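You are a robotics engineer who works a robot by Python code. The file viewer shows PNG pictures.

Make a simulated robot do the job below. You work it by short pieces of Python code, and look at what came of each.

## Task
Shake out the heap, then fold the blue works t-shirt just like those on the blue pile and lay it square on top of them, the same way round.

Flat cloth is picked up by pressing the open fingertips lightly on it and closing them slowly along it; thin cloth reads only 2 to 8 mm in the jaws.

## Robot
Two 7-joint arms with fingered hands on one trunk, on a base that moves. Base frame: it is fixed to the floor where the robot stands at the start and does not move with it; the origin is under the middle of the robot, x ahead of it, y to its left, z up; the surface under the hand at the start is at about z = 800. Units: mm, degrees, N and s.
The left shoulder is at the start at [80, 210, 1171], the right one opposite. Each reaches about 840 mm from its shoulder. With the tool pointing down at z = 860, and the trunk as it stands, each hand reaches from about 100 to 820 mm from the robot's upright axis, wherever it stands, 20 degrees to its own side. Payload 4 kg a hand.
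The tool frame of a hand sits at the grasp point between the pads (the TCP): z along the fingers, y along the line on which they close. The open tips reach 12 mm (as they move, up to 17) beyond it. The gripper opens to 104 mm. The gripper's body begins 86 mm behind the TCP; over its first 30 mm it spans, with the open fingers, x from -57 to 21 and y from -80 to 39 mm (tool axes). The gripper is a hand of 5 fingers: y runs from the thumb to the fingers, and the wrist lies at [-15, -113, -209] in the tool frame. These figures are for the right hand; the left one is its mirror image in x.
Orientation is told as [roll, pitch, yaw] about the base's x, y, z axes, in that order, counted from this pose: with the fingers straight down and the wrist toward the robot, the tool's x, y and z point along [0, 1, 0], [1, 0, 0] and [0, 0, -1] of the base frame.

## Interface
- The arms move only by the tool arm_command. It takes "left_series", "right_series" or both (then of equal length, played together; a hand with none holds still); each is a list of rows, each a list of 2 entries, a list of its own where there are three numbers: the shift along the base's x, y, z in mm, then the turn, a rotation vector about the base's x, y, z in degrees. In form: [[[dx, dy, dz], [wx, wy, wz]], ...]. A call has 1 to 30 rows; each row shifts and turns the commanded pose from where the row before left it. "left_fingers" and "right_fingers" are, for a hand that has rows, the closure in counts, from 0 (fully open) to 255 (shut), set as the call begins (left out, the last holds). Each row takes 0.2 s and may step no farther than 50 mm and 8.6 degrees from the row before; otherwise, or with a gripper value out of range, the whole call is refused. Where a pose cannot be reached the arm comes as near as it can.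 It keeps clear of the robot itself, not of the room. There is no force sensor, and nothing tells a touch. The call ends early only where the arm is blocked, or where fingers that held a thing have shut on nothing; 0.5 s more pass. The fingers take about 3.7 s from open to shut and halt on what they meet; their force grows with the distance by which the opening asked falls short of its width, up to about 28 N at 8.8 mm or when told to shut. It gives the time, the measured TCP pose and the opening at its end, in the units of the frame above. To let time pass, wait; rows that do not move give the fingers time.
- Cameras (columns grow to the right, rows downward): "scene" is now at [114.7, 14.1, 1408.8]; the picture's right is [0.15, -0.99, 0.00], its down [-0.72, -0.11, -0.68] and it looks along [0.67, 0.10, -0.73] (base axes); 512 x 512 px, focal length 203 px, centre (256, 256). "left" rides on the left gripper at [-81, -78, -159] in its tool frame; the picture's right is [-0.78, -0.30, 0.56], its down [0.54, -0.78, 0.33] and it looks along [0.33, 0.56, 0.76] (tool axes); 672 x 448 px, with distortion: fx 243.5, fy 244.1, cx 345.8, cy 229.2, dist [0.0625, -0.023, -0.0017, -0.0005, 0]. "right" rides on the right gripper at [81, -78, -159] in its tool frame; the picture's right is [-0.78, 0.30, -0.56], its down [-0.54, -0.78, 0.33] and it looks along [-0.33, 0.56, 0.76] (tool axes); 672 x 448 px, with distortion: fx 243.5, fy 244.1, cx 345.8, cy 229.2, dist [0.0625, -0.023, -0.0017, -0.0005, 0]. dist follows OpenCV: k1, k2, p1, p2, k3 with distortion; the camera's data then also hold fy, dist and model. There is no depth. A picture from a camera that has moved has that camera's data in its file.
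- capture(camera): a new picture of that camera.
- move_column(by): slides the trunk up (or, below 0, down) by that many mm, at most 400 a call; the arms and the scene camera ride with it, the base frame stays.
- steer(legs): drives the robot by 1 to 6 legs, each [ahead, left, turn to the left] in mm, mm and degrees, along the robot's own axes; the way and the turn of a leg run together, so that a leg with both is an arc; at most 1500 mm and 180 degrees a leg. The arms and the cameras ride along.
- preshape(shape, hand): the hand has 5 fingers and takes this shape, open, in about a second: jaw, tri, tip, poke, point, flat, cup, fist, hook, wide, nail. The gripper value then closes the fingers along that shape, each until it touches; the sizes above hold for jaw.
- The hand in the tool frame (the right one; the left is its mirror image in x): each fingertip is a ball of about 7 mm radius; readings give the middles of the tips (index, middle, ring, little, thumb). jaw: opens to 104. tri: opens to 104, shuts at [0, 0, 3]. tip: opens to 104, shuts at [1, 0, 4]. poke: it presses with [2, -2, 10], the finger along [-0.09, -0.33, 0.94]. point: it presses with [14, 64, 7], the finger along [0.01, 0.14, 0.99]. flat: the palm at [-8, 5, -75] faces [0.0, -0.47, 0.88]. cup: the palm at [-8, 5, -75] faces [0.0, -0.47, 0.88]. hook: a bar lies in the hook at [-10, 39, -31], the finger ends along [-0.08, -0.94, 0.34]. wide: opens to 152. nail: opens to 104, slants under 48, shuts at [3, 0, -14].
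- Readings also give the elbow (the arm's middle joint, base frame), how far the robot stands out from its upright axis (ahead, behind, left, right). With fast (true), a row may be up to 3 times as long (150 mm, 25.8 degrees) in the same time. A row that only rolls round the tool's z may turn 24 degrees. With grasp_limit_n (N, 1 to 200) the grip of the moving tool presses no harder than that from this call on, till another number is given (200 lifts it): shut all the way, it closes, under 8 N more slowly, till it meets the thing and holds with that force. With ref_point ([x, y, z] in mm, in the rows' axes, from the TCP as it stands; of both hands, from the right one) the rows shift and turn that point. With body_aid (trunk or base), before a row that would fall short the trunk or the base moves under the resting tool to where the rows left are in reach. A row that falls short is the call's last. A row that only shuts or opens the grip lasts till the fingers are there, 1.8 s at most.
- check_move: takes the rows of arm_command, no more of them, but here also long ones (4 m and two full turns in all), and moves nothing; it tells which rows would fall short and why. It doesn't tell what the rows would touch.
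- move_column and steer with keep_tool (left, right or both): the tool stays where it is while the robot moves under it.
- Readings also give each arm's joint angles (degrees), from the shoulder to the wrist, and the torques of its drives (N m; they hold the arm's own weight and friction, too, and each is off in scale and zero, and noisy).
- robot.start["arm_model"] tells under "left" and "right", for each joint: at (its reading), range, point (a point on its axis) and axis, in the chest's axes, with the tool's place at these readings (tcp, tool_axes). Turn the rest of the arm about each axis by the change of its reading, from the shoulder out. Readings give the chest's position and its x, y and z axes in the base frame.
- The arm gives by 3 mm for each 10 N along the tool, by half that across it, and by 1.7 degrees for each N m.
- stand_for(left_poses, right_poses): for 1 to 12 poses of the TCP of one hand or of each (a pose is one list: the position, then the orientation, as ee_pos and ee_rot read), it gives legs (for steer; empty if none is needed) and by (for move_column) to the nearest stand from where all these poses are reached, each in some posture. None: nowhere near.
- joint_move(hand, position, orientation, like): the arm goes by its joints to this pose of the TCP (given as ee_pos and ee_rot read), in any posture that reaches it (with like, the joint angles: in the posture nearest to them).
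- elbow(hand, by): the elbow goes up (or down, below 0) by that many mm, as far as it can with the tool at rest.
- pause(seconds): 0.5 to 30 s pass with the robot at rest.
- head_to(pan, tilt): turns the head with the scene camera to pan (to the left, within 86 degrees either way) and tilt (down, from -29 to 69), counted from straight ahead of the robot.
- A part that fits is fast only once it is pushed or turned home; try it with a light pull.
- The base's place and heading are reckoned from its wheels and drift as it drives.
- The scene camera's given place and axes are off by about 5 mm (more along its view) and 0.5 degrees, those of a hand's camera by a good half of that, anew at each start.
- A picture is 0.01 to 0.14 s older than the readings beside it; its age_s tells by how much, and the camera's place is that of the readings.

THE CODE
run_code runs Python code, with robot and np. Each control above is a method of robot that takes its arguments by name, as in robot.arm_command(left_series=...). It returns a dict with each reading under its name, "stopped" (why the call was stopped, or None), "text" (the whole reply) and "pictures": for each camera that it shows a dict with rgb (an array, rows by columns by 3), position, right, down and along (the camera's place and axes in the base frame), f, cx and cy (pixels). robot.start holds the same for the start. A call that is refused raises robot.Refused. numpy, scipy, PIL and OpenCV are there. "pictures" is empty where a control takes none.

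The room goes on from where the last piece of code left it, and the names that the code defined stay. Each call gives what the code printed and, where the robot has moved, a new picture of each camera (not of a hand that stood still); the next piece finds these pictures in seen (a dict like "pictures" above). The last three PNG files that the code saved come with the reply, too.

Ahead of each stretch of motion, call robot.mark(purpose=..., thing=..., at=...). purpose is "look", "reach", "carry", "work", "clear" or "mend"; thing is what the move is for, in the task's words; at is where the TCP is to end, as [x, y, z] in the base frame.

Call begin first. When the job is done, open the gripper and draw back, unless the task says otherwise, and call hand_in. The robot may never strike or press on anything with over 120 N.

Request:
begin()

```text
The code runs in /workdir/runs/start0.
time_s: 0.0
left_ee_pos: [515.6, 324.1, 1037.0]
left_ee_rot: [-0.1, 0.1, 0.0]
left_gripper_width: 103.7
left_shape: jaw
left_fingertips: [[-6.3, 58.4, 3.0], [11.4, 59.6, 3.9], [28.5, 59.4, 0.1], [43.3, 56.8, -19.1], [0.2, -59.0, 2.0]]
left_joint angles: [57.7, 66.7, -48.1, 100.6, 53.0, -97.9, 18.5]
left_joint torques: [-0.38, 11.17, 3.56, 1.49, -0.25, 0.84, 0.05]
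left_elbow: [212.0, 446.0, 1040.0]
right_ee_pos: [486.7, -86.2, 1031.4]
right_ee_rot: [-0.1, 0.1, 0.0]
right_gripper_width: 103.7
right_shape: jaw
right_fingertips: [[5.4, 58.2, 3.4], [-10.7, 59.1, 3.7], [-28.7, 58.8, 0.3], [-43.1, 56.6, -19.1], [-0.3, -58.9, 1.9]]
right_joint angles: [-62.9, 68.4, 54.5, 108.6, -57.0, -96.6, -25.9]
right_joint torques: [-0.13, 10.04, -4.65, 1.26, 0.36, 0.72, -0.09]
right_elbow: [190.0, 42.0, 1049.0]
trunk travel left (down, up): [-546.0, 294.0]
robot x, y, heading: [0.8, 0.1, 0.2]
stands out: [590.0, 270.0, 520.0, 300.0]
chest position: [2.8, 1.7, 1170.4]
chest axes: [[1.0, 0.0, -0.0024], [0.0, 1.0, -0.0015], [0.0024, 0.0015, 1.0]]
head pan, tilt: [8.4, 47.0]
at 0 s; pictures: scene, right, left
```

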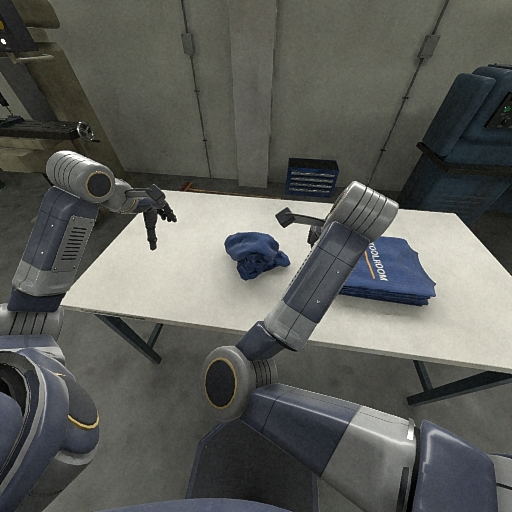

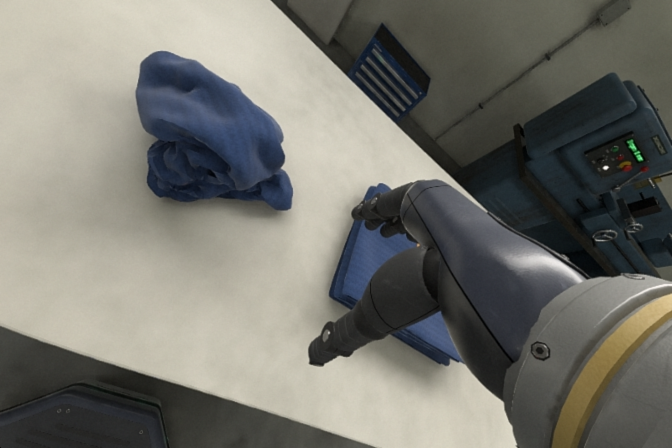

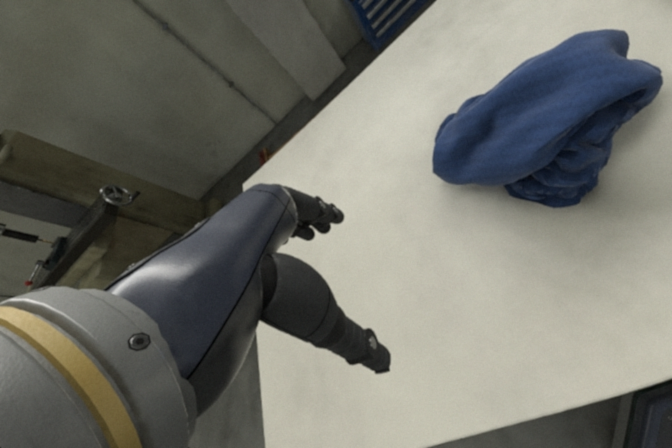

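```python
import numpy as np, cv2, json
from PIL import Image
s=robot.start
for k,v in s.items():
    if k!='pictures': print(k, v if k!='text' else '')
for c,p in s['pictures'].items():
    print(c,{k:(v if k!='rgb' else v.shape) for k,v in p.items()})
im=s['pictures']['scene']['rgb']
Image.fromarray(im).resize((1536,1536),Image.LANCZOS).save('s0.png')
```

```text
stopped None
text 
time_s 0.0
left_ee_pos [515.6, 324.1, 1037.0]
left_ee_rot [-0.1, 0.1, 0.0]
left_gripper_width 103.7
left_shape jaw
left_fingertips [[-6.3, 58.4, 3.0], [11.4, 59.6, 3.9], [28.5, 59.4, 0.1], [43.3, 56.8, -19.1], [0.2, -59.0, 2.0]]
left_joint angles [57.7, 66.7, -48.1, 100.6, 53.0, -97.9, 18.5]
left_joint torques [-0.38, 11.17, 3.56, 1.49, -0.25, 0.84, 0.05]
left_elbow [212.0, 446.0, 1040.0]
right_ee_pos [486.7, -86.2, 1031.4]
right_ee_rot [-0.1, 0.1, 0.0]
right_gripper_width 103.7
right_shape jaw
right_fingertips [[5.4, 58.2, 3.4], [-10.7, 59.1, 3.7], [-28.7, 58.8, 0.3], [-43.1, 56.6, -19.1], [-0.3, -58.9, 1.9]]
right_joint angles [-62.9, 68.4, 54.5, 108.6, -57.0, -96.6, -25.9]
right_joint torques [-0.13, 10.04, -4.65, 1.26, 0.36, 0.72, -0.09]
right_elbow [190.0, 42.0, 1049.0]
trunk travel left (down, up) [-546.0, 294.0]
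robot x, y, heading [0.8, 0.1, 0.2]
stands out [590.0, 270.0, 520.0, 300.0]
chest position [2.8, 1.7, 1170.4]
chest axes [[1.0, 0.0, -0.0024], [0.0, 1.0, -0.0015], [0.0024, 0.0015, 1.0]]
head pan, tilt [8.4, 47.0]
arm_model {'left': {'at': [57.67, 66.71, -48.06, 100.58, 52.98, -97.94, 18.48], 'range': [[-107.0, 107.0], [-66.0, 124.0], [-147.0, 147.0], [2.0, 147.0], [-164.0, 164.0], [-115.0, 115.0], [-172.0, 172.0]], 'point': [[77.0, 208.1, 70.6], [77.2, 208.2, 0.6], [121.5, 278.2, -34.8], [209.4, 444.8, -129.6], [260.8, 399.9, -59.2], [396.4, 335.6, 79.0], [438.7, 335.7, 23.2]], 'axis': [[-0.0024, -0.0015, 1.0], [0.845, -0.5348, 0.0013], [-0.4922, -0.7767, 0.3931], [0.409, -0.6049, -0.6832], [-0.6649, 0.3151, -0.6772], [-0.2526, -0.9481, -0.1931], [-0.6042, -0.0013, 0.7968]], 'slides': [False, False, False, False, False, False, False], 'tcp': [510.5, 321.0, -129.9], 'tool_axes': [[0.0001, 1.0, 0.0017], [1.0, -0.0001, 0.003], [0.003, 0.0017, -1.0]]}, 'right': {'at': [-62.93, 68.39, 54.46, 108.58, -57.01, -96.57, -25.92], 'range': [[-107.0, 107.0], [-66.0, 124.0], [-147.0, 147.0], [2.0, 147.0], [-164.0, 164.0], [-115.0, 115.0], [-172.0, 172.0]], 'point': [[77.0, -211.9, 70.0], [77.2, -211.8, 0.0], [115.3, -137.2, -33.0], [187.9, 40.4, -120.7], [236.4, -15.9, -56.7], [367.5, -104.7, 71.9], [409.8, -104.6, 16.2]], 'axis': [[0.0024, 0.0015, -1.0], [0.8905, -0.455, 0.0015], [0.4239, 0.8284, -0.3661], [0.3831, -0.5303, -0.7564], [0.6428, -0.435, 0.6305], [-0.3478, -0.8991, -0.2657], [0.6044, 0.0016, -0.7967]], 'slides': [False, False, False, False, False, False, False], 'tcp': [481.6, -89.3, -136.9], 'tool_axes': [[-0.0004, 1.0, 0.0017], [1.0, 0.0004, 0.0033], [0.0033, 0.0017, -1.0]]}}
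scene {'position': array([ 114.7,   14.1, 1408.8]), 'right': array([ 0.1462, -0.9892,  0.0011]), 'down': array([-0.7249, -0.1079, -0.6804]), 'along': array([ 0.6732,  0.0987, -0.7329]), 'f': 203.4, 'cx': 256.0, 'cy': 256.0, 'age_s': 0.046, 'rgb': (512, 512, 3)}
right {'position': array([ 409.2,   -5. , 1190.7]), 'right': array([ 0.2977, -0.7742,  0.5584]), 'down': array([-0.7775, -0.5361, -0.3288]), 'along': array([ 0.5539, -0.3364, -0.7616]), 'f': 243.5, 'cx': 345.8, 'cy': 229.2, 'fy': 244.1, 'dist': array([ 0.0625, -0.023 , -0.0017, -0.0005,  0.    ]), 'model': 'radial', 'age_s': 0.042, 'rgb': (448, 672, 3)}
left {'position': array([ 437.3,  244. , 1196.3]), 'right': array([-0.2979, -0.7777, -0.5536]), 'down': array([-0.7775,  0.5342, -0.332 ]), 'along': array([ 0.5539,  0.3315, -0.7638]), 'f': 243.5, 'cx': 345.8, 'cy': 229.2, 'fy': 244.1, 'dist': array([ 0.0625, -0.023 , -0.0017, -0.0005,  0.    ]), 'model': 'radial', 'age_s': 0.019, 'rgb': (448, 672, 3)}
at 0 s; pictures: s0.png
```

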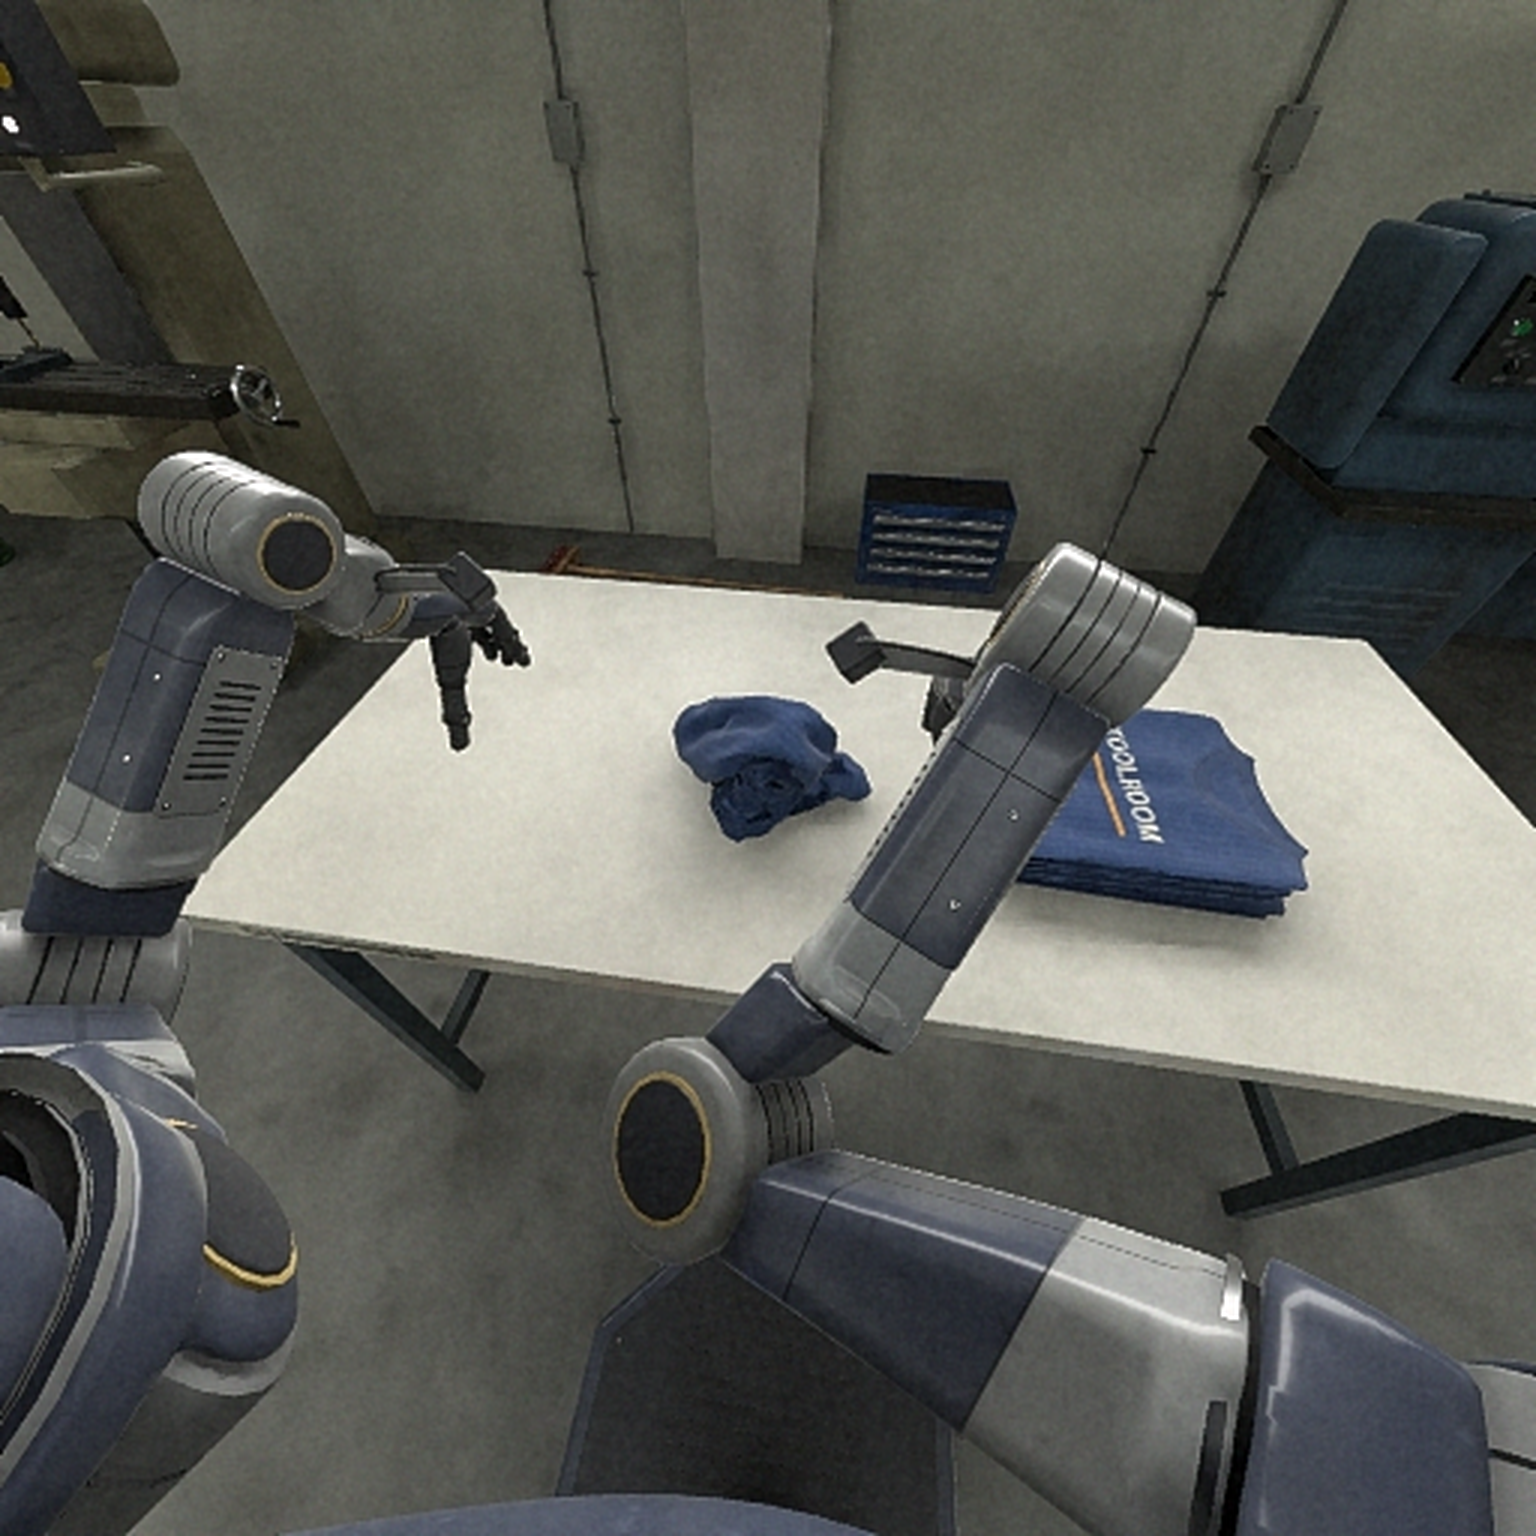

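```python
from scipy.spatial.transform import Rotation as Rot
def Kd(p):
    K=np.array([[p['f'],0,p['cx']],[0,p.get('fy',p['f']),p['cy']],[0,0,1.]])
    d=np.array(p.get('dist',np.zeros(5)),float)
    return K,d
def Rc(p): return np.array([p['right'],p['down'],p['along']],float)
def ray(p,u,v):
    K,d=Kd(p)
    n=cv2.undistortPointsIter(np.array([[[u,v]]],float),K,d,None,None,(cv2.TERM_CRITERIA_COUNT|cv2.TERM_CRITERIA_EPS,50,1e-9))[0,0]
    r=Rc(p).T@np.array([n[0],n[1],1]); return r/np.linalg.norm(r)
def onz(p,u,v,z=800):
    r=ray(p,u,v); o=np.array(p['position']); return o+r*(z-o[2])/r[2]
def proj(p,P):
    P=np.atleast_2d(np.array(P,float)); K,d=Kd(p)
    q=(P-np.array(p['position']))@Rc(p).T
    z=np.maximum(q[:,2],1e-3); x=q[:,0]/z; y=q[:,1]/z
    r2=x*x+y*y; bad=(q[:,2]<1)|(r2>(3.2 if d[0] else 50))
    k=1+d[0]*r2+d[1]*r2*r2
    xd=x*k+2*d[2]*x*y+d[3]*(r2+2*x*x); yd=y*k+d[2]*(r2+2*y*y)+2*d[3]*x*y
    uv=np.stack([K[0,0]*xd+K[0,2],K[1,1]*yd+K[1,2]],1); uv[bad]=-1000
    return uv
def tri(obs):
    A=np.zeros((3,3));b=np.zeros(3)
    for p,u,v in obs:
        r=ray(p,u,v);M=np.eye(3)-np.outer(r,r);A+=M;b+=M@np.array(p['position'])
    X=np.linalg.solve(A,b)
    return X,[np.round(proj(p,X)[0]-[u,v],1) for p,u,v in obs]
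def ortho(p,z=800,xr=(250,1150),yr=(-900,800),s=1.0,grid=100,name=None,gamma=1.0):
    xs=np.arange(xr[1],xr[0],-1/s); ys=np.arange(yr[1],yr[0],-1/s)
    Y,X=np.meshgrid(ys,xs)
    uv=proj(p,np.stack([X.ravel(),Y.ravel(),np.full(X.size,z)],1)).astype(np.float32)
    im=cv2.remap(p['rgb'],uv[:,0].reshape(X.shape),uv[:,1].reshape(X.shape),cv2.INTER_CUBIC)
    if gamma!=1: im=(255*(im/255.)**gamma).astype(np.uint8)
    im=np.ascontiguousarray(im)
    if grid:
        ov=im.copy()
        for x in range(int(np.ceil(xr[0]/grid)*grid),int(xr[1])+1,grid):
            r=int(round((xr[1]-x)*s)); cv2.line(ov,(0,r),(im.shape[1],r),(255,60,60),1)
        for y in range(int(np.ceil(yr[0]/grid)*grid),int(yr[1])+1,grid):
            c=int(round((yr[1]-y)*s)); cv2.line(ov,(c,0),(c,im.shape[0]),(255,60,60),1)
        im=cv2.addWeighted(ov,0.35,im,0.65,0)
        for x in range(int(np.ceil(xr[0]/grid)*grid),int(xr[1])+1,grid):
            r=int(round((xr[1]-x)*s)); cv2.putText(im,str(x),(2,r-2),0,0.45,(255,0,0),1)
        for y in range(int(np.ceil(yr[0]/grid)*grid),int(yr[1])+1,grid):
            c=int(round((yr[1]-y)*s)); cv2.putText(im,str(y),(c+2,12),0,0.45,(255,0,0),1)
    if name: Image.fromarray(im).save(name)
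    return im
def crop(p,u0,v0,u1,v1,k=4,name='c.png',gamma=0.7,step=20):
    im=cv2.resize(p['rgb'][v0:v1,u0:u1],None,fx=k,fy=k,interpolation=cv2.INTER_CUBIC)
    im=np.ascontiguousarray((255*(im/255.)**gamma).astype(np.uint8))
    for u in range(int(np.ceil(u0/step)*step),u1,step):
        c=int((u-u0+.5)*k); cv2.line(im,(c,0),(c,8),(255,0,0),1); cv2.putText(im,str(u),(c-12,20),0,0.4,(255,0,0),1)
    for v in range(int(np.ceil(v0/step)*step),v1,step):
        r=int((v-v0+.5)*k); cv2.line(im,(0,r),(8,r),(255,0,0),1); cv2.putText(im,str(v),(10,r+4),0,0.4,(255,0,0),1)
    Image.fromarray(im).save(name); return im
def cap(c,n=1):
    ps=[robot.capture(camera=c)['pictures'][c] for i in range(n)]
    p=dict(ps[-1]); p['rgb']=np.mean([q['rgb'].astype(float) for q in ps],0).round().astype(np.uint8); return p
P0={c:cap(c,4) for c in ['scene','left','right']}
ortho(P0['scene'],name='o.png')
crop(P0['scene'],320,220,460,320,10,'c1.png')
crop(P0['right'],300,160,500,400,5,'c2.png')
```

```text
at 0 s; pictures: o.png, c1.png, c2.png
```

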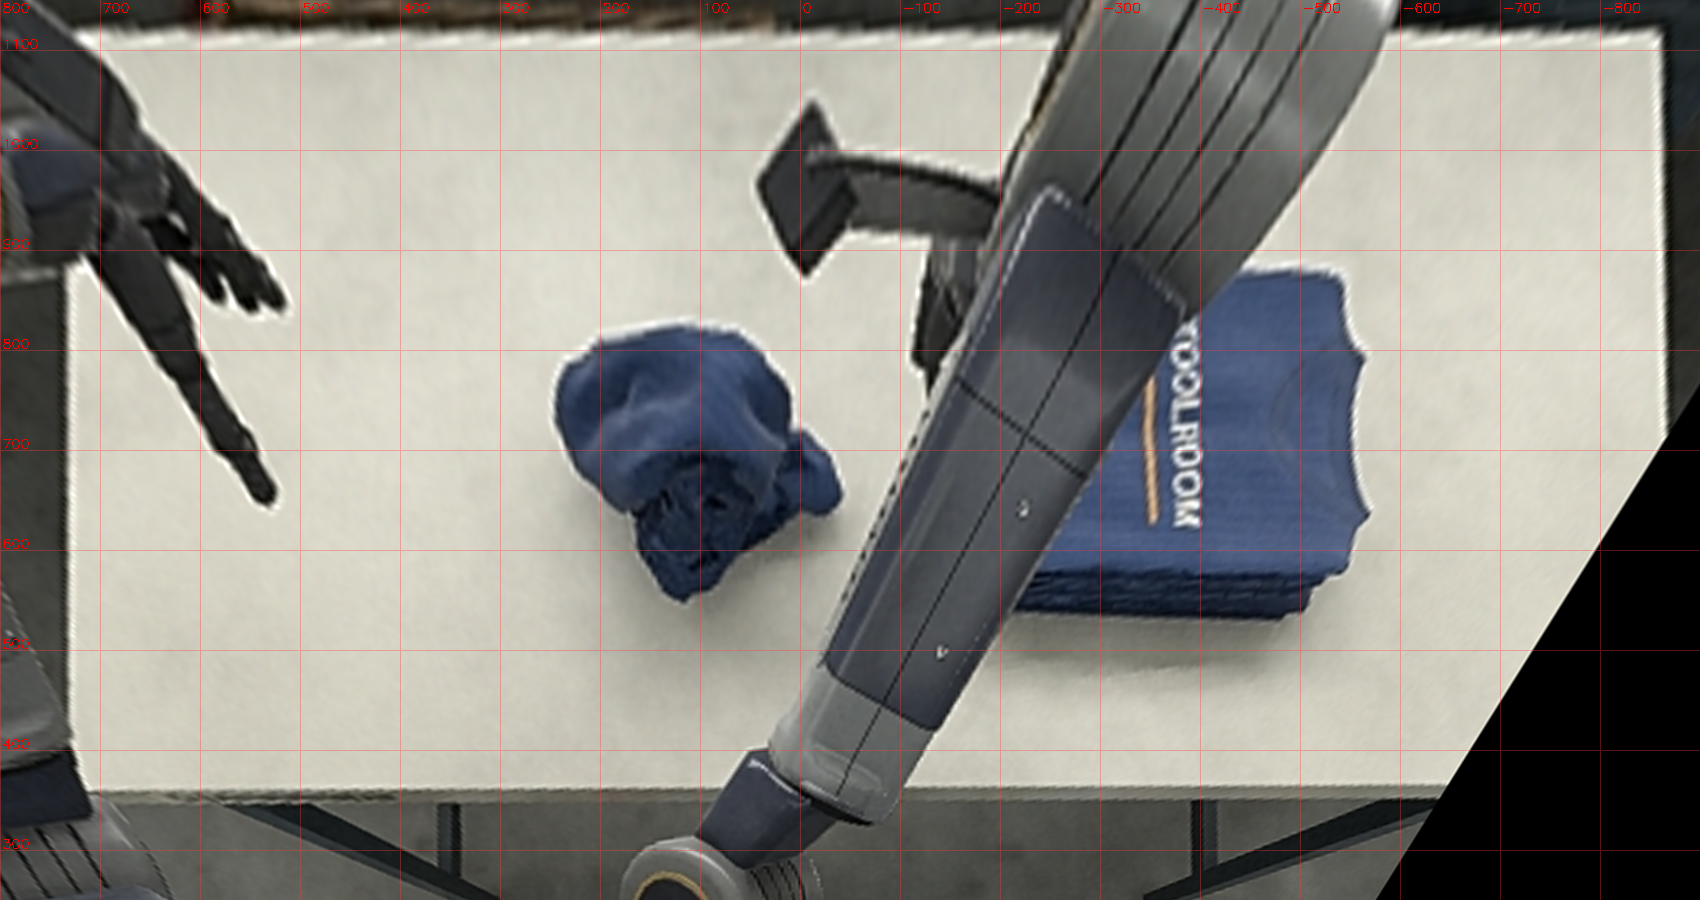

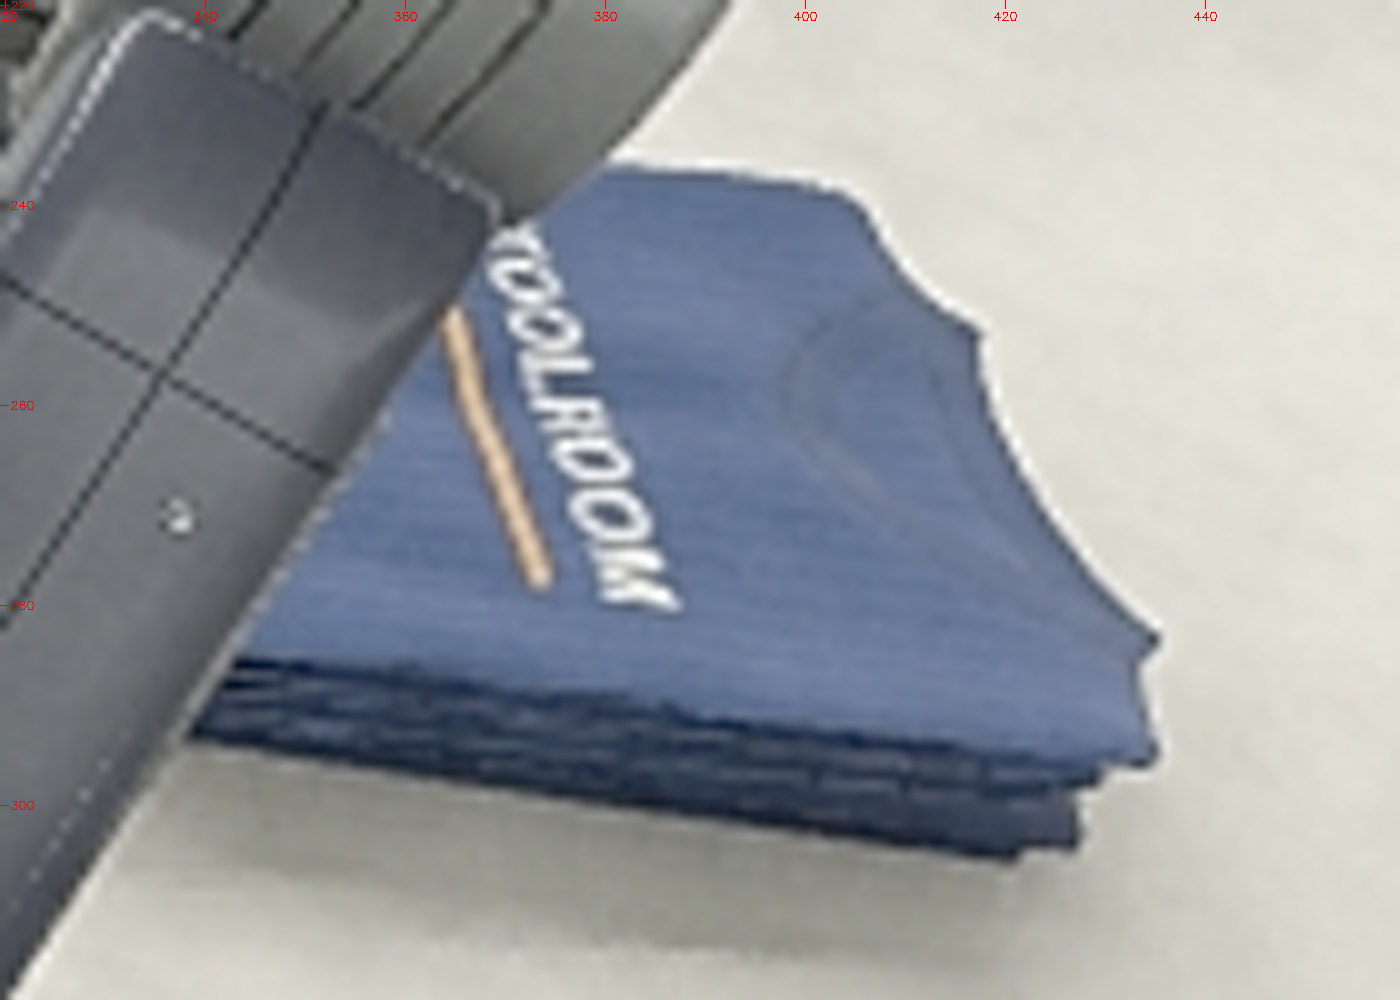

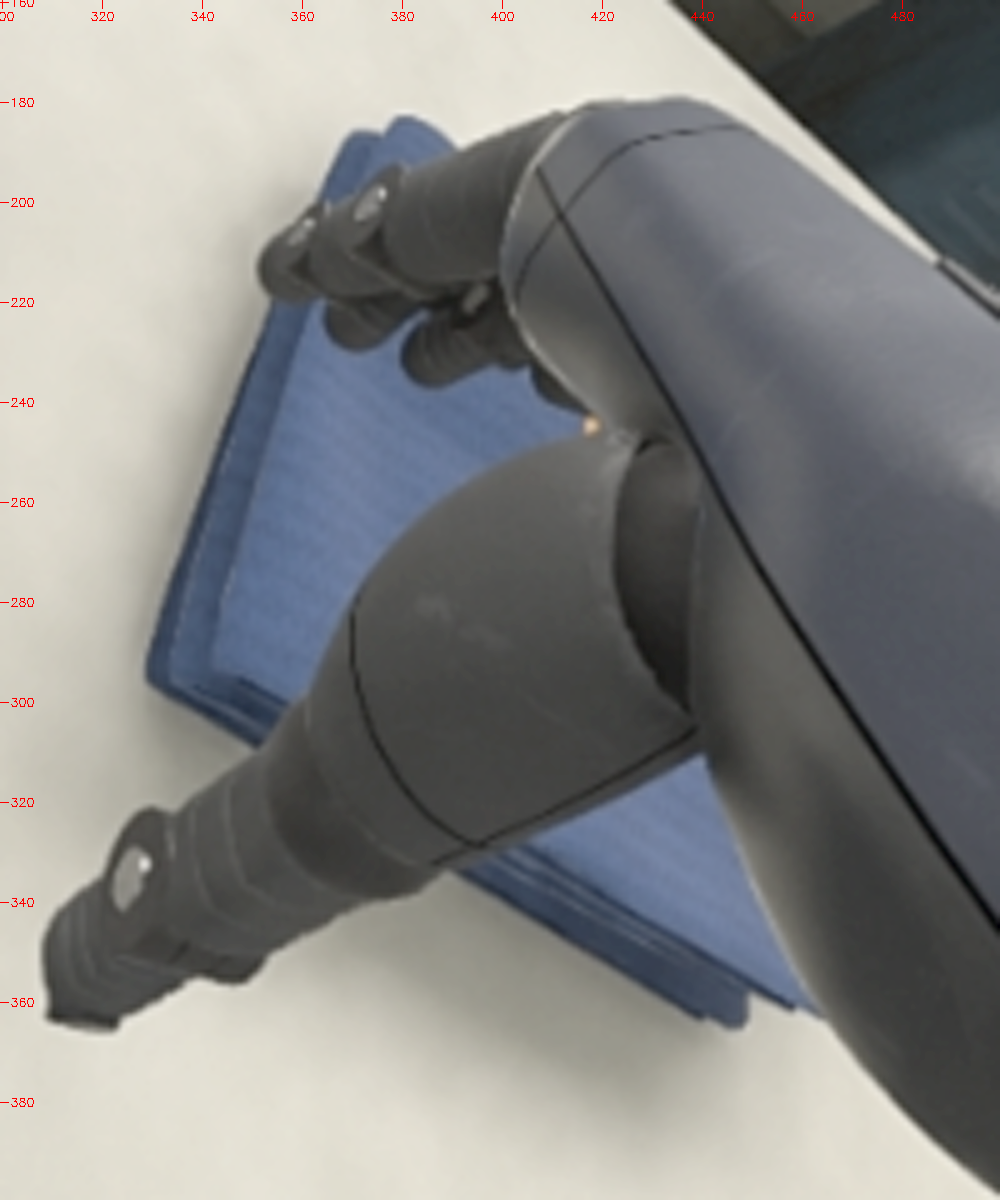

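```python
crop(P0['right'],120,40,310,225,6,'c1.png',gamma=0.55)
crop(P0['left'],420,15,672,220,5,'c2.png',gamma=0.55)
crop(P0['scene'],215,222,300,290,12,'c3.png',gamma=0.55,step=10)
AM=robot.start['arm_model']
def fk(hand,q,full=False):
    m=AM[hand]; R=np.eye(3); t=np.zeros(3); pts=[]; axs=[]
    for i in range(7):
        p=np.array(m['point'][i]); a=np.array(m['axis'][i]); a=a/np.linalg.norm(a)
        pts.append(R@p+t); axs.append(R@a)
        Ri=Rot.from_rotvec(a*np.radians(q[i]-m['at'][i])).as_matrix()
        t=R@(p-Ri@p)+t; R=R@Ri
    tcp=R@np.array(m['tcp'])+t; T=R@np.array(m['tool_axes']).T
    return (tcp,T,np.array(pts),np.array(axs)) if full else (tcp,T)
for h in ['left','right']:
    tcp,T,pts,axs=fk(h,np.zeros(7),True); print(h,tcp.round(),'\n',T.round(2),'\n',pts.round(),'\n',axs.round(2))
```

```text
left [  44.  195. -835.] 
 [[ 0.   0.8 -0.6]
 [ 1.   0.   0. ]
 [ 0.  -0.6 -0.8]] 
 [[  77.  208.   71.]
 [  77.  208.    1.]
 [  77.  208.  -89.]
 [  58.  209. -299.]
 [  78.  209. -395.]
 [  79.  209. -599.]
 [  79.  209. -669.]] 
 [[-0. -0.  1.]
 [ 0. -1. -0.]
 [-0. -0.  1.]
 [-0. -1. -0.]
 [-0. -0.  1.]
 [-0. -1. -0.]
 [-0. -0.  1.]]
right [  44. -196. -835.] 
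 [[ 0.   0.8 -0.6]
 [ 1.   0.   0. ]
 [ 0.  -0.6 -0.8]] 
 [[  77. -212.   70.]
 [  77. -212.   -0.]
 [  77. -212.  -90.]
 [  58. -211. -300.]
 [  78. -211. -396.]
 [  79. -211. -600.]
 [  79. -211. -670.]] 
 [[ 0.  0. -1.]
 [ 0. -1. -0.]
 [ 0.  0. -1.]
 [ 0. -1. -0.]
 [ 0.  0. -1.]
 [ 0. -1. -0.]
 [ 0.  0. -1.]]
at 0 s; pictures: c1.png, c2.png, c3.png
```

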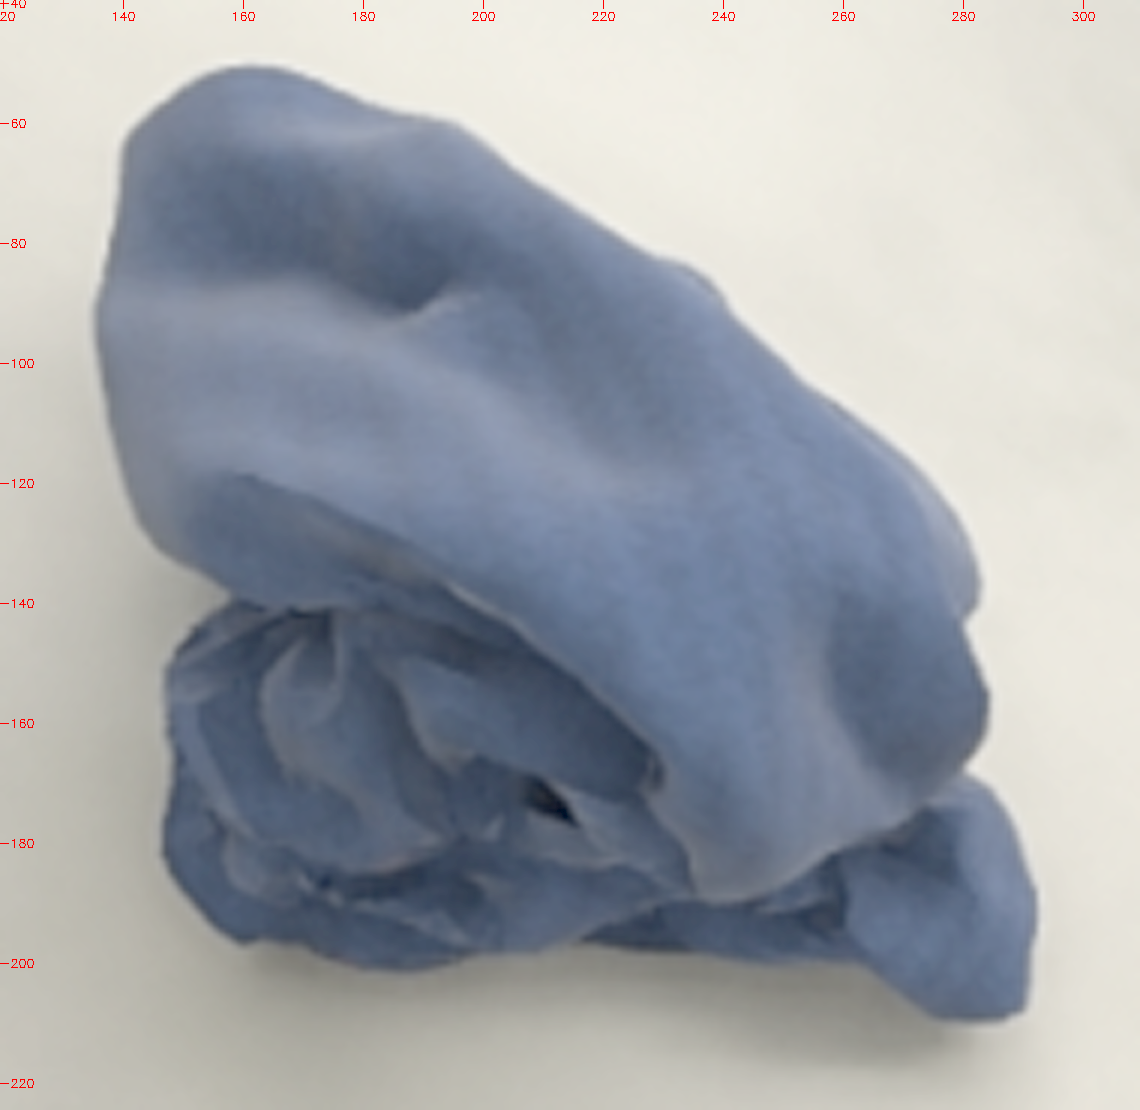

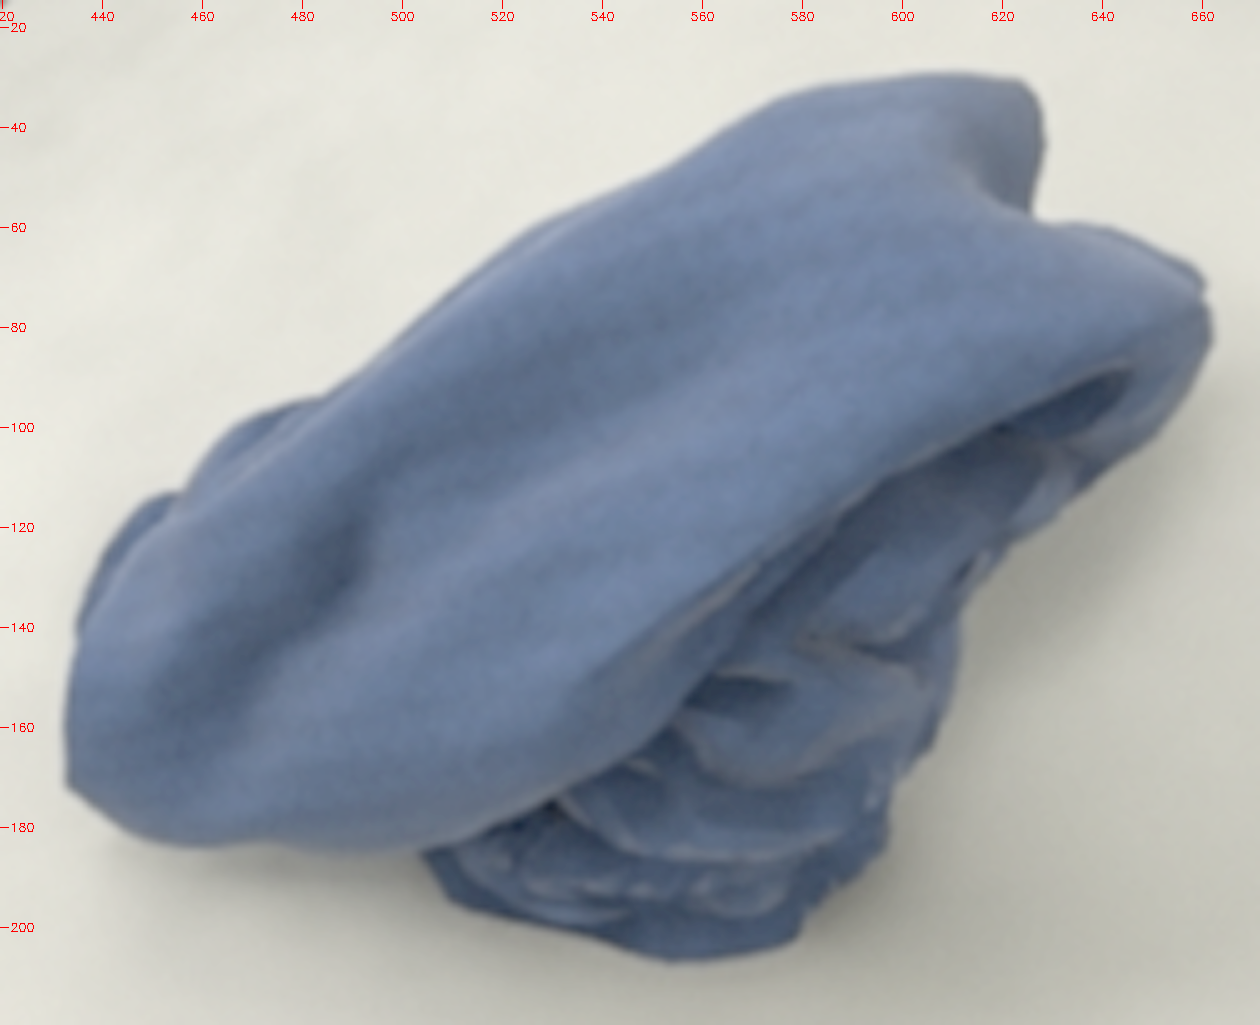

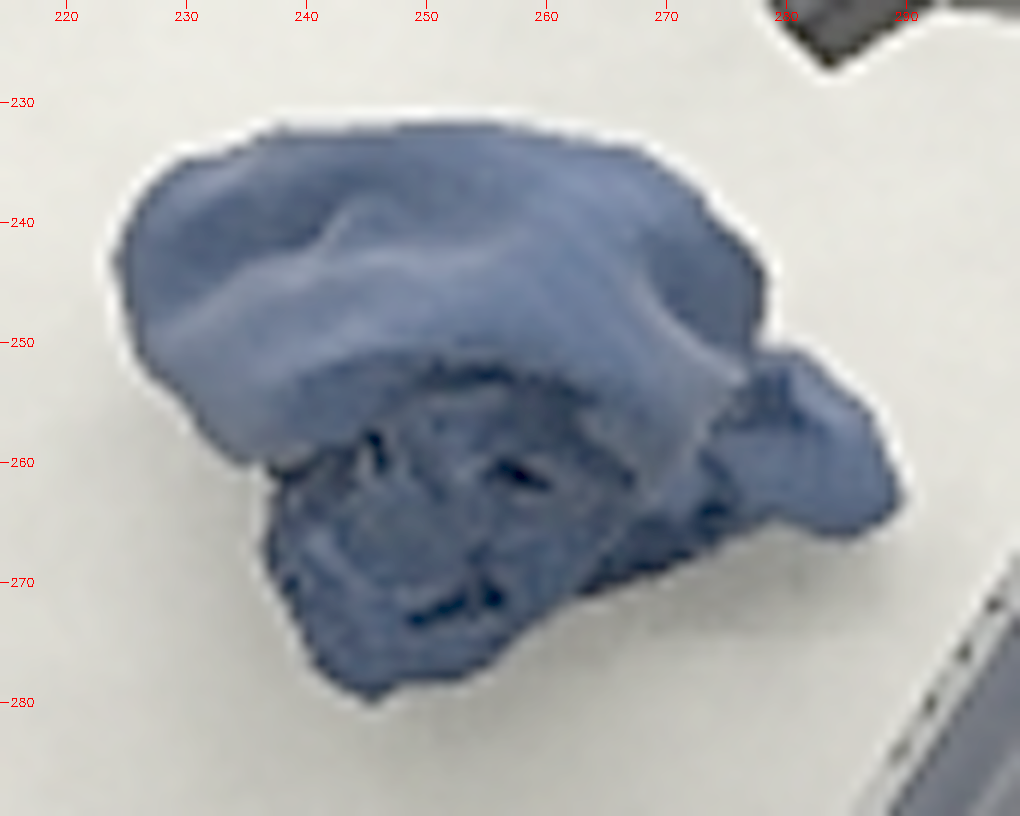

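```python
S,L,R_=P0['scene'],P0['left'],P0['right']
print('heap knob',tri([(S,243,239),(R_,194,90)]))
print('heap R tip',tri([(S,289,263),(R_,289,207)]))
print('heap lobe',tri([(S,268.5,262.5),(R_,238,189),(L,658,92)]))
print('heap hole',tri([(S,257.5,261),(R_,211,172)]))
print('feet',onz(S,160,362,0),onz(S,410,404,0))
crop(S,60,300,512,512,3,'c1.png',gamma=0.5)
crop(R_,0,300,260,448,5,'c2.png',gamma=0.5)
# visual hull of heap
def bluemask(p):
    a=p['rgb'].astype(int); return (a[...,2]-a[...,0]>12)
g=np.stack(np.meshgrid(np.arange(500,850,8),np.arange(-60,280,8),np.arange(800,1000,5),indexing='ij'),-1)
ok=np.ones(g.shape[:3],bool)
for p in (S,L,R_):
    m=cv2.morphologyEx(bluemask(p).astype(np.uint8),cv2.MORPH_CLOSE,np.ones((5,5)))
    uv=proj(p,g.reshape(-1,3)).round().astype(int); ins=(uv[:,0]>=0)&(uv[:,0]<m.shape[1])&(uv[:,1]>=0)&(uv[:,1]<m.shape[0])
    v=np.zeros(len(uv),bool); v[ins]=m[uv[ins,1],uv[ins,0]]>0; ok&=v.reshape(ok.shape)
H=np.where(ok,g[...,2],800).max(2)
np.set_printoptions(linewidth=220,suppress=True)
print('    ',g[0,::-2,0,1]); 
for i in range(H.shape[0]-1,-1,-2): print(g[i,0,0,0],H[i,::-2]-800)
```

```text
heap knob (array([706.17283886, 152.85039973, 854.16974863]), [array([0.2, 0.5]), array([-0.1, -1.7])])
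heap R tip (array([659.07156609, -46.37543266, 799.30858892]), [array([ 2. , -0.3]), array([-4.1, -1.5])])
heap lobe (array([578.31665174,  28.81087101, 890.40380177]), [array([ 2.9, -2.1]), array([-6.2, -0.4]), array([-2.3,  6.7])])
heap hole (array([624.15855388,  77.67955116, 823.0244501 ]), [array([1.4, 0.9]), array([-2.8, -3.8])])
feet [ 4.07882606e+02  6.73628769e+02 -2.27373675e-13] [ 409.09253979 -822.5411333     0.        ]
     [276 260 244 228 212 196 180 164 148 132 116 100  84  68  52  36  20   4 -12 -28 -44 -60]
844 [0 0 0 0 0 0 0 0 0 0 0 0 0 0 0 0 0 0 0 0 0 0]
828 [0 0 0 0 0 0 0 0 0 0 0 0 0 0 0 0 0 0 0 0 0 0]
812 [0 0 0 0 0 0 0 0 0 0 0 0 0 0 0 0 0 0 0 0 0 0]
796 [ 0  0  0  0  0  0  0  0  5 10 10 15  5  0  0  0  0  0  0  0  0  0]
780 [ 0  0  0  0  0  0  0 15 25 25 30 30 15 15 20 10  0  0  0  0  0  0]
764 [ 0  0  0  0  0  0 20 35 45 40 50 40 35 35 35 25  5  0  0  0  0  0]
748 [ 0  0  0  0  0 10 40 50 60 60 65 55 50 55 55 40 20  0  0  0  0  0]
732 [ 0  0  0  0  0 35 65 65 75 75 75 70 70 70 70 55 35  0  0  0  0  0]
716 [ 0  0  0  0  5 60 75 80 85 90 90 85 90 85 85 70 50  0  0  0  0  0]
700 [  0   0   0   0  40  75  85  90  95 100 105 105 100 105  95  85  65  15  10   0   0   0]
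684 [  0   0   0   0   0  80 100 105 110 115 115 120 115 120 115 105  80  35  25  10   0   0]
668 [  0   0   0   0   0  70 105 120 120 130 130 130 130 130 130 115  95  50  40  25   0   0]
652 [  0   0   0   0   0   0 100 125 135 140 145 145 145 145 145 130 110  65  50  40   0   0]
636 [  0   0   0   0   0   0  55 125 150 150 155 160 160 160 155 145 125  80  65  45   0   0]
620 [  0   0   0   0   0   0   0 100 155 165 170 170 175 170 160 145 105  85  65   0   0   0]
604 [  0   0   0   0   0   0   0   0 140 175 185 185 190 180 165 125 110  85   0   0   0   0]
588 [  0   0   0   0   0   0   0   0   0 175 195 195 195 180 150 130 100   0   0   0   0   0]
572 [  0   0   0   0   0   0   0   0   0   0 195 195 185 170 150   0   0   0   0   0   0   0]
556 [  0   0   0   0   0   0   0   0   0   0   0 195 190 165   0   0   0   0   0   0   0   0]
540 [  0   0   0   0   0   0   0   0   0   0   0 195   0   0   0   0   0   0   0   0   0   0]
524 [0 0 0 0 0 0 0 0 0 0 0 0 0 0 0 0 0 0 0 0 0 0]
508 [0 0 0 0 0 0 0 0 0 0 0 0 0 0 0 0 0 0 0 0 0 0]
at 0 s; pictures: c1.png, c2.png
```

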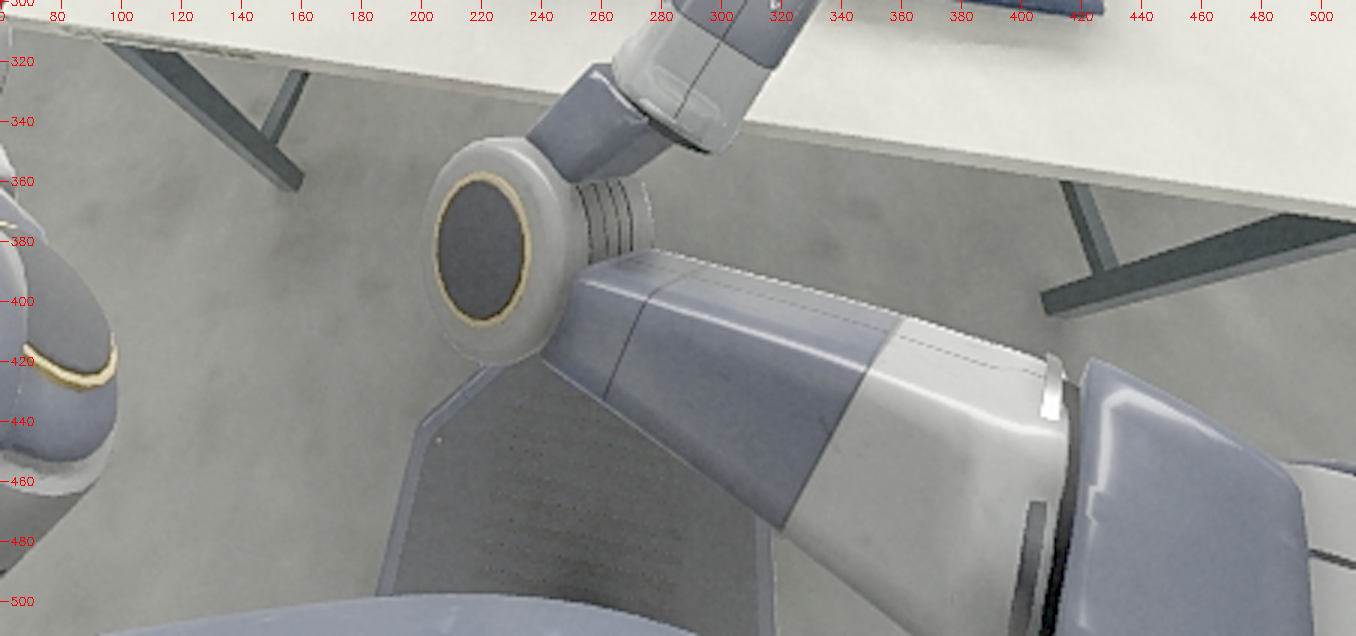

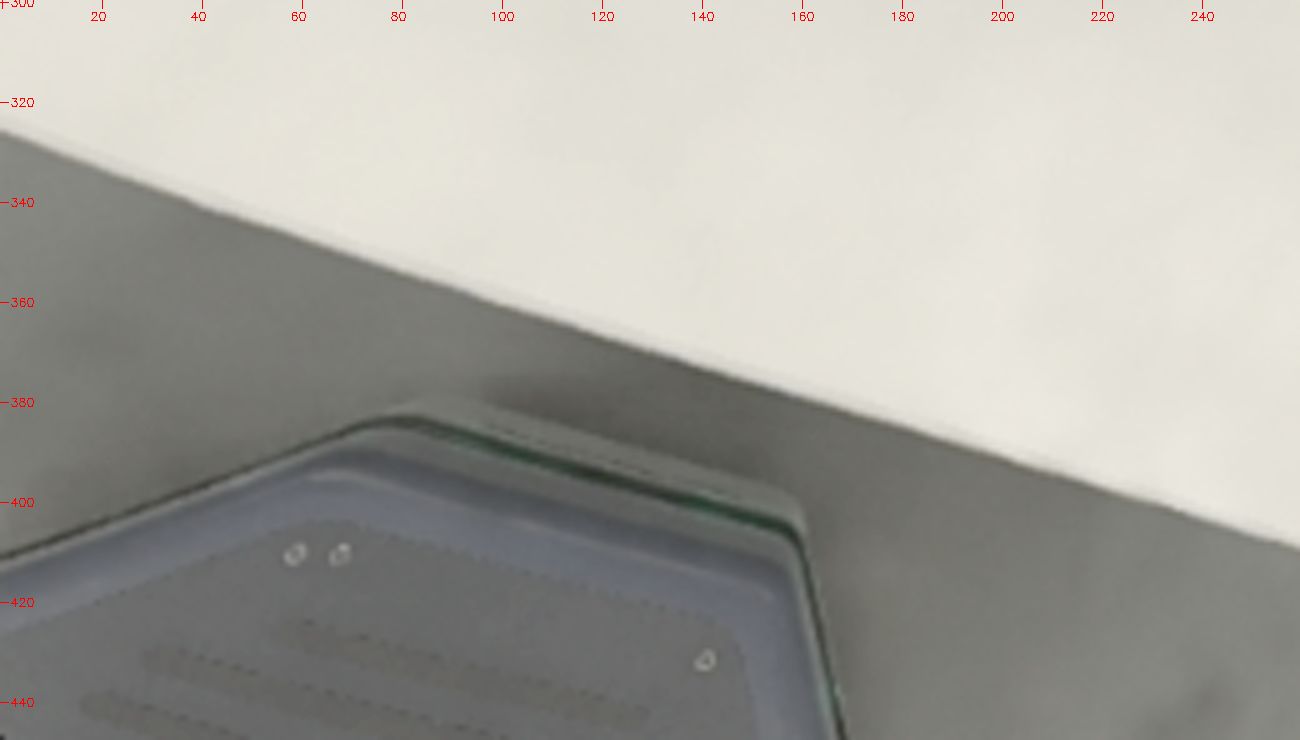

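```python
from scipy.optimize import least_squares
from scipy.interpolate import PchipInterpolator
R0=np.array([[0,1,0],[1,0,0],[0,0,-1.]]).T
def rpy(r,p=None,y=None):
    if p is None: r,p,y=r
    return Rot.from_euler('xyz',[r,p,y],degrees=True).as_matrix()@R0
def torpy(T): return Rot.from_matrix(T@R0.T).as_euler('xyz',degrees=True)
ST=dict(robot.start)
def upd(r):
    global ST
    for k,v in r.items():
        if k not in('pictures',): ST[k]=v
    return r
def pose(h): return np.array(ST[h+'_ee_pos'],float),rpy(ST[h+'_ee_rot'])
def chest(): return np.array(ST['chest position'],float),np.array(ST['chest axes'],float).T
def ik(h,P,T,q0,ch=None,w=0.02):
    c,C=ch if ch is not None else chest()
    Pc=C.T@(np.array(P,float)-c); Tc=C.T@T
    rg=np.array(AM[h]['range']); q0=np.clip(np.array(q0,float),rg[:,0]+2.1,rg[:,1]-2.1)
    def f(q):
        p,t=fk(h,q); return np.r_[p-Pc,np.degrees(Rot.from_matrix(t@Tc.T).as_rotvec())*5,w*(q-q0)]
    s=least_squares(f,q0,bounds=(rg[:,0]+2,rg[:,1]-2))
    e=f(s.x); pts=fk(h,s.x,True)[2]
    return s.x.round(1),round(float(np.linalg.norm(e[:6])),1),(C@pts[3]+c).round()
def show(r=None):
    r=r or ST
    print('t',r['time_s'],'stopped:',r['stopped'],'base',r['robot x, y, heading'],'chest z',r['chest position'][2])
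    for h in('left','right'):
        print(' ',h,r[h+'_ee_pos'],r[h+'_ee_rot'],'w',r[h+'_gripper_width'],'q',r[h+'_joint angles'],'elb',r[h+'_elbow'])
qL=ST['left_joint angles']
for fwd,by,dz in [(0,0,0),(150,200,0),(150,200,100)]:
    ch=(np.array([fwd,by,1170.+dz]),np.eye(3))
    for P in ([680,100,1000],[680,100,850]):
        print(fwd,by,dz,P,ik('right',P,rpy(0,0,0),qL,ch),ik('right',P,rpy(0,0,30),qL,ch))
print(robot.check_move(right_series=[[[190,180,-30],[0,0,30]],[[0,0,-150],[0,0,0]]])['text'])
```

```text
0 0 0 [680, 100, 1000] (array([-19.4,  86.9, -60.1,  27.3,  36.2, -73.5,  44.6]), 0.0, array([ 365., -129., 1145.])) (array([-12.9,  84.6, -53.6,  30.9,  50.1, -66.4,   8.5]), 0.0, array([ 371., -161., 1131.]))
0 0 0 [680, 100, 850] (array([-21.8,  73.9, -62.9,  20.8,  31.8, -57.6,  49.7]), 0.0, array([ 349., -122., 1079.])) (array([-14.8,  71.5, -55.7,  25. ,  47.5, -49.8,   6.9]), 0.0, array([ 353., -156., 1065.]))
150 200 0 [680, 100, 1000] (array([  25.4,   66.7,  -59. ,  100. ,   36. , -100.9,   49.2]), 0.0, array([ 465., -143., 1042.])) (array([ 32.3,  65.6, -56.4,  97.3,  53.6, -88.4,  16.5]), 0.0, array([ 446., -169., 1036.]))
150 200 0 [680, 100, 850] (array([ 31.9,  45. , -71.3,  96.5,  17.3, -82.7,  46.6]), 0.0, array([ 394., -137.,  953.])) (array([ 39.2,  46.1, -69.9,  93.8,  39.1, -70.6,   9.4]), 0.0, array([ 380., -160.,  957.]))
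150 200 100 [680, 100, 1000] (array([ 29.7,  51.7, -67.5,  99.3,  23.3, -89.5,  47.6]), 0.0, array([ 419., -142., 1078.])) (array([ 37. ,  52.1, -65.7,  96.5,  43.5, -77.1,  12.2]), 0.0, array([ 402., -165., 1079.]))
150 200 100 [680, 100, 850] (array([ 34.6,  33.6, -75.7,  86.1,   7.1, -67.4,  45.4]), 0.0, array([ 350., -119., 1017.])) (array([ 41.6,  36.3, -75.5,  83.5,  33. , -56.4,   3.4]), 0.0, array([ 345., -141., 1025.]))
every row is in reach
right fingertips at the last pose, as now bent (base frame): [[723.0, 127.0, 849.0], [732.0, 113.0, 848.0], [741.0, 98.0, 852.0], [746.0, 84.0, 871.0], [624.0, 63.0, 850.0]]
at 0 s; pictures: scene
```

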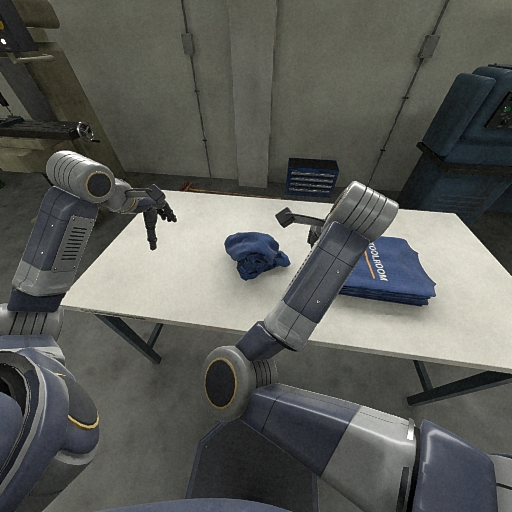

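```python
def curve_tri(pa,uv,pb,poly):
    poly=np.array(poly,float); best=None
    pts=np.concatenate([np.linspace(poly[i],poly[i+1],30) for i in range(len(poly)-1)])
    for q in pts:
        X,e=tri([(pa,*uv),(pb,*q)]); n=sum(np.linalg.norm(x) for x in e)
        if best is None or n<best[0]: best=(round(n,1),X.round(),q.round())
    return best
rR=[(160,119),(180,128),(193,136),(207,144),(218,154),(230,168),(235,186)]
rL=[(540,148),(560,132),(580,120),(595,110),(620,98),(645,88)]
for uv in [(243,252),(249,250.5),(254,250.7),(260,252),(264,254.5)]:
    print(uv,curve_tri(S,uv,R_,rR),curve_tri(S,uv,L,rL))
for uv in rR: print(uv,curve_tri(R_,uv,L,rL))
```

```text
(243, 252) (np.float64(0.0), array([611., 134., 882.]), array([161., 119.])) (np.float64(1.7), array([588., 128., 908.]), array([540., 148.]))
(249, 250.5) (np.float64(0.1), array([600., 110., 904.]), array([177., 126.])) (np.float64(0.0), array([589., 108., 917.]), array([562., 131.]))
(254, 250.7) (np.float64(0.0), array([603.,  93., 903.]), array([193., 136.])) (np.float64(0.0), array([586.,  90., 921.]), array([585., 117.]))
(260, 252) (np.float64(0.1), array([610.,  73., 893.]), array([213., 149.])) (np.float64(0.0), array([588.,  70., 916.]), array([606., 105.]))
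(264, 254.5) (np.float64(0.1), array([616.,  59., 876.]), array([224., 161.])) (np.float64(0.0), array([601.,  57., 891.]), array([603., 106.]))
(160, 119) (np.float64(0.0), array([585., 117., 921.]), array([554., 136.]))
(180, 128) (np.float64(1.1), array([575.,  92., 942.]), array([598., 109.]))
(193, 136) (np.float64(3.2), array([583.,  84., 930.]), array([598., 109.]))
(207, 144) (np.float64(6.0), array([595.,  75., 912.]), array([594., 111.]))
(218, 154) (np.float64(5.2), array([601.,  64., 899.]), array([599., 108.]))
(230, 168) (np.float64(1.4), array([617.,  49., 865.]), array([593., 111.]))
(235, 186) (np.float64(2.4), array([691.,  47., 710.]), array([540., 148.]))
at 0 s; pictures: none, as the robot has not moved
```

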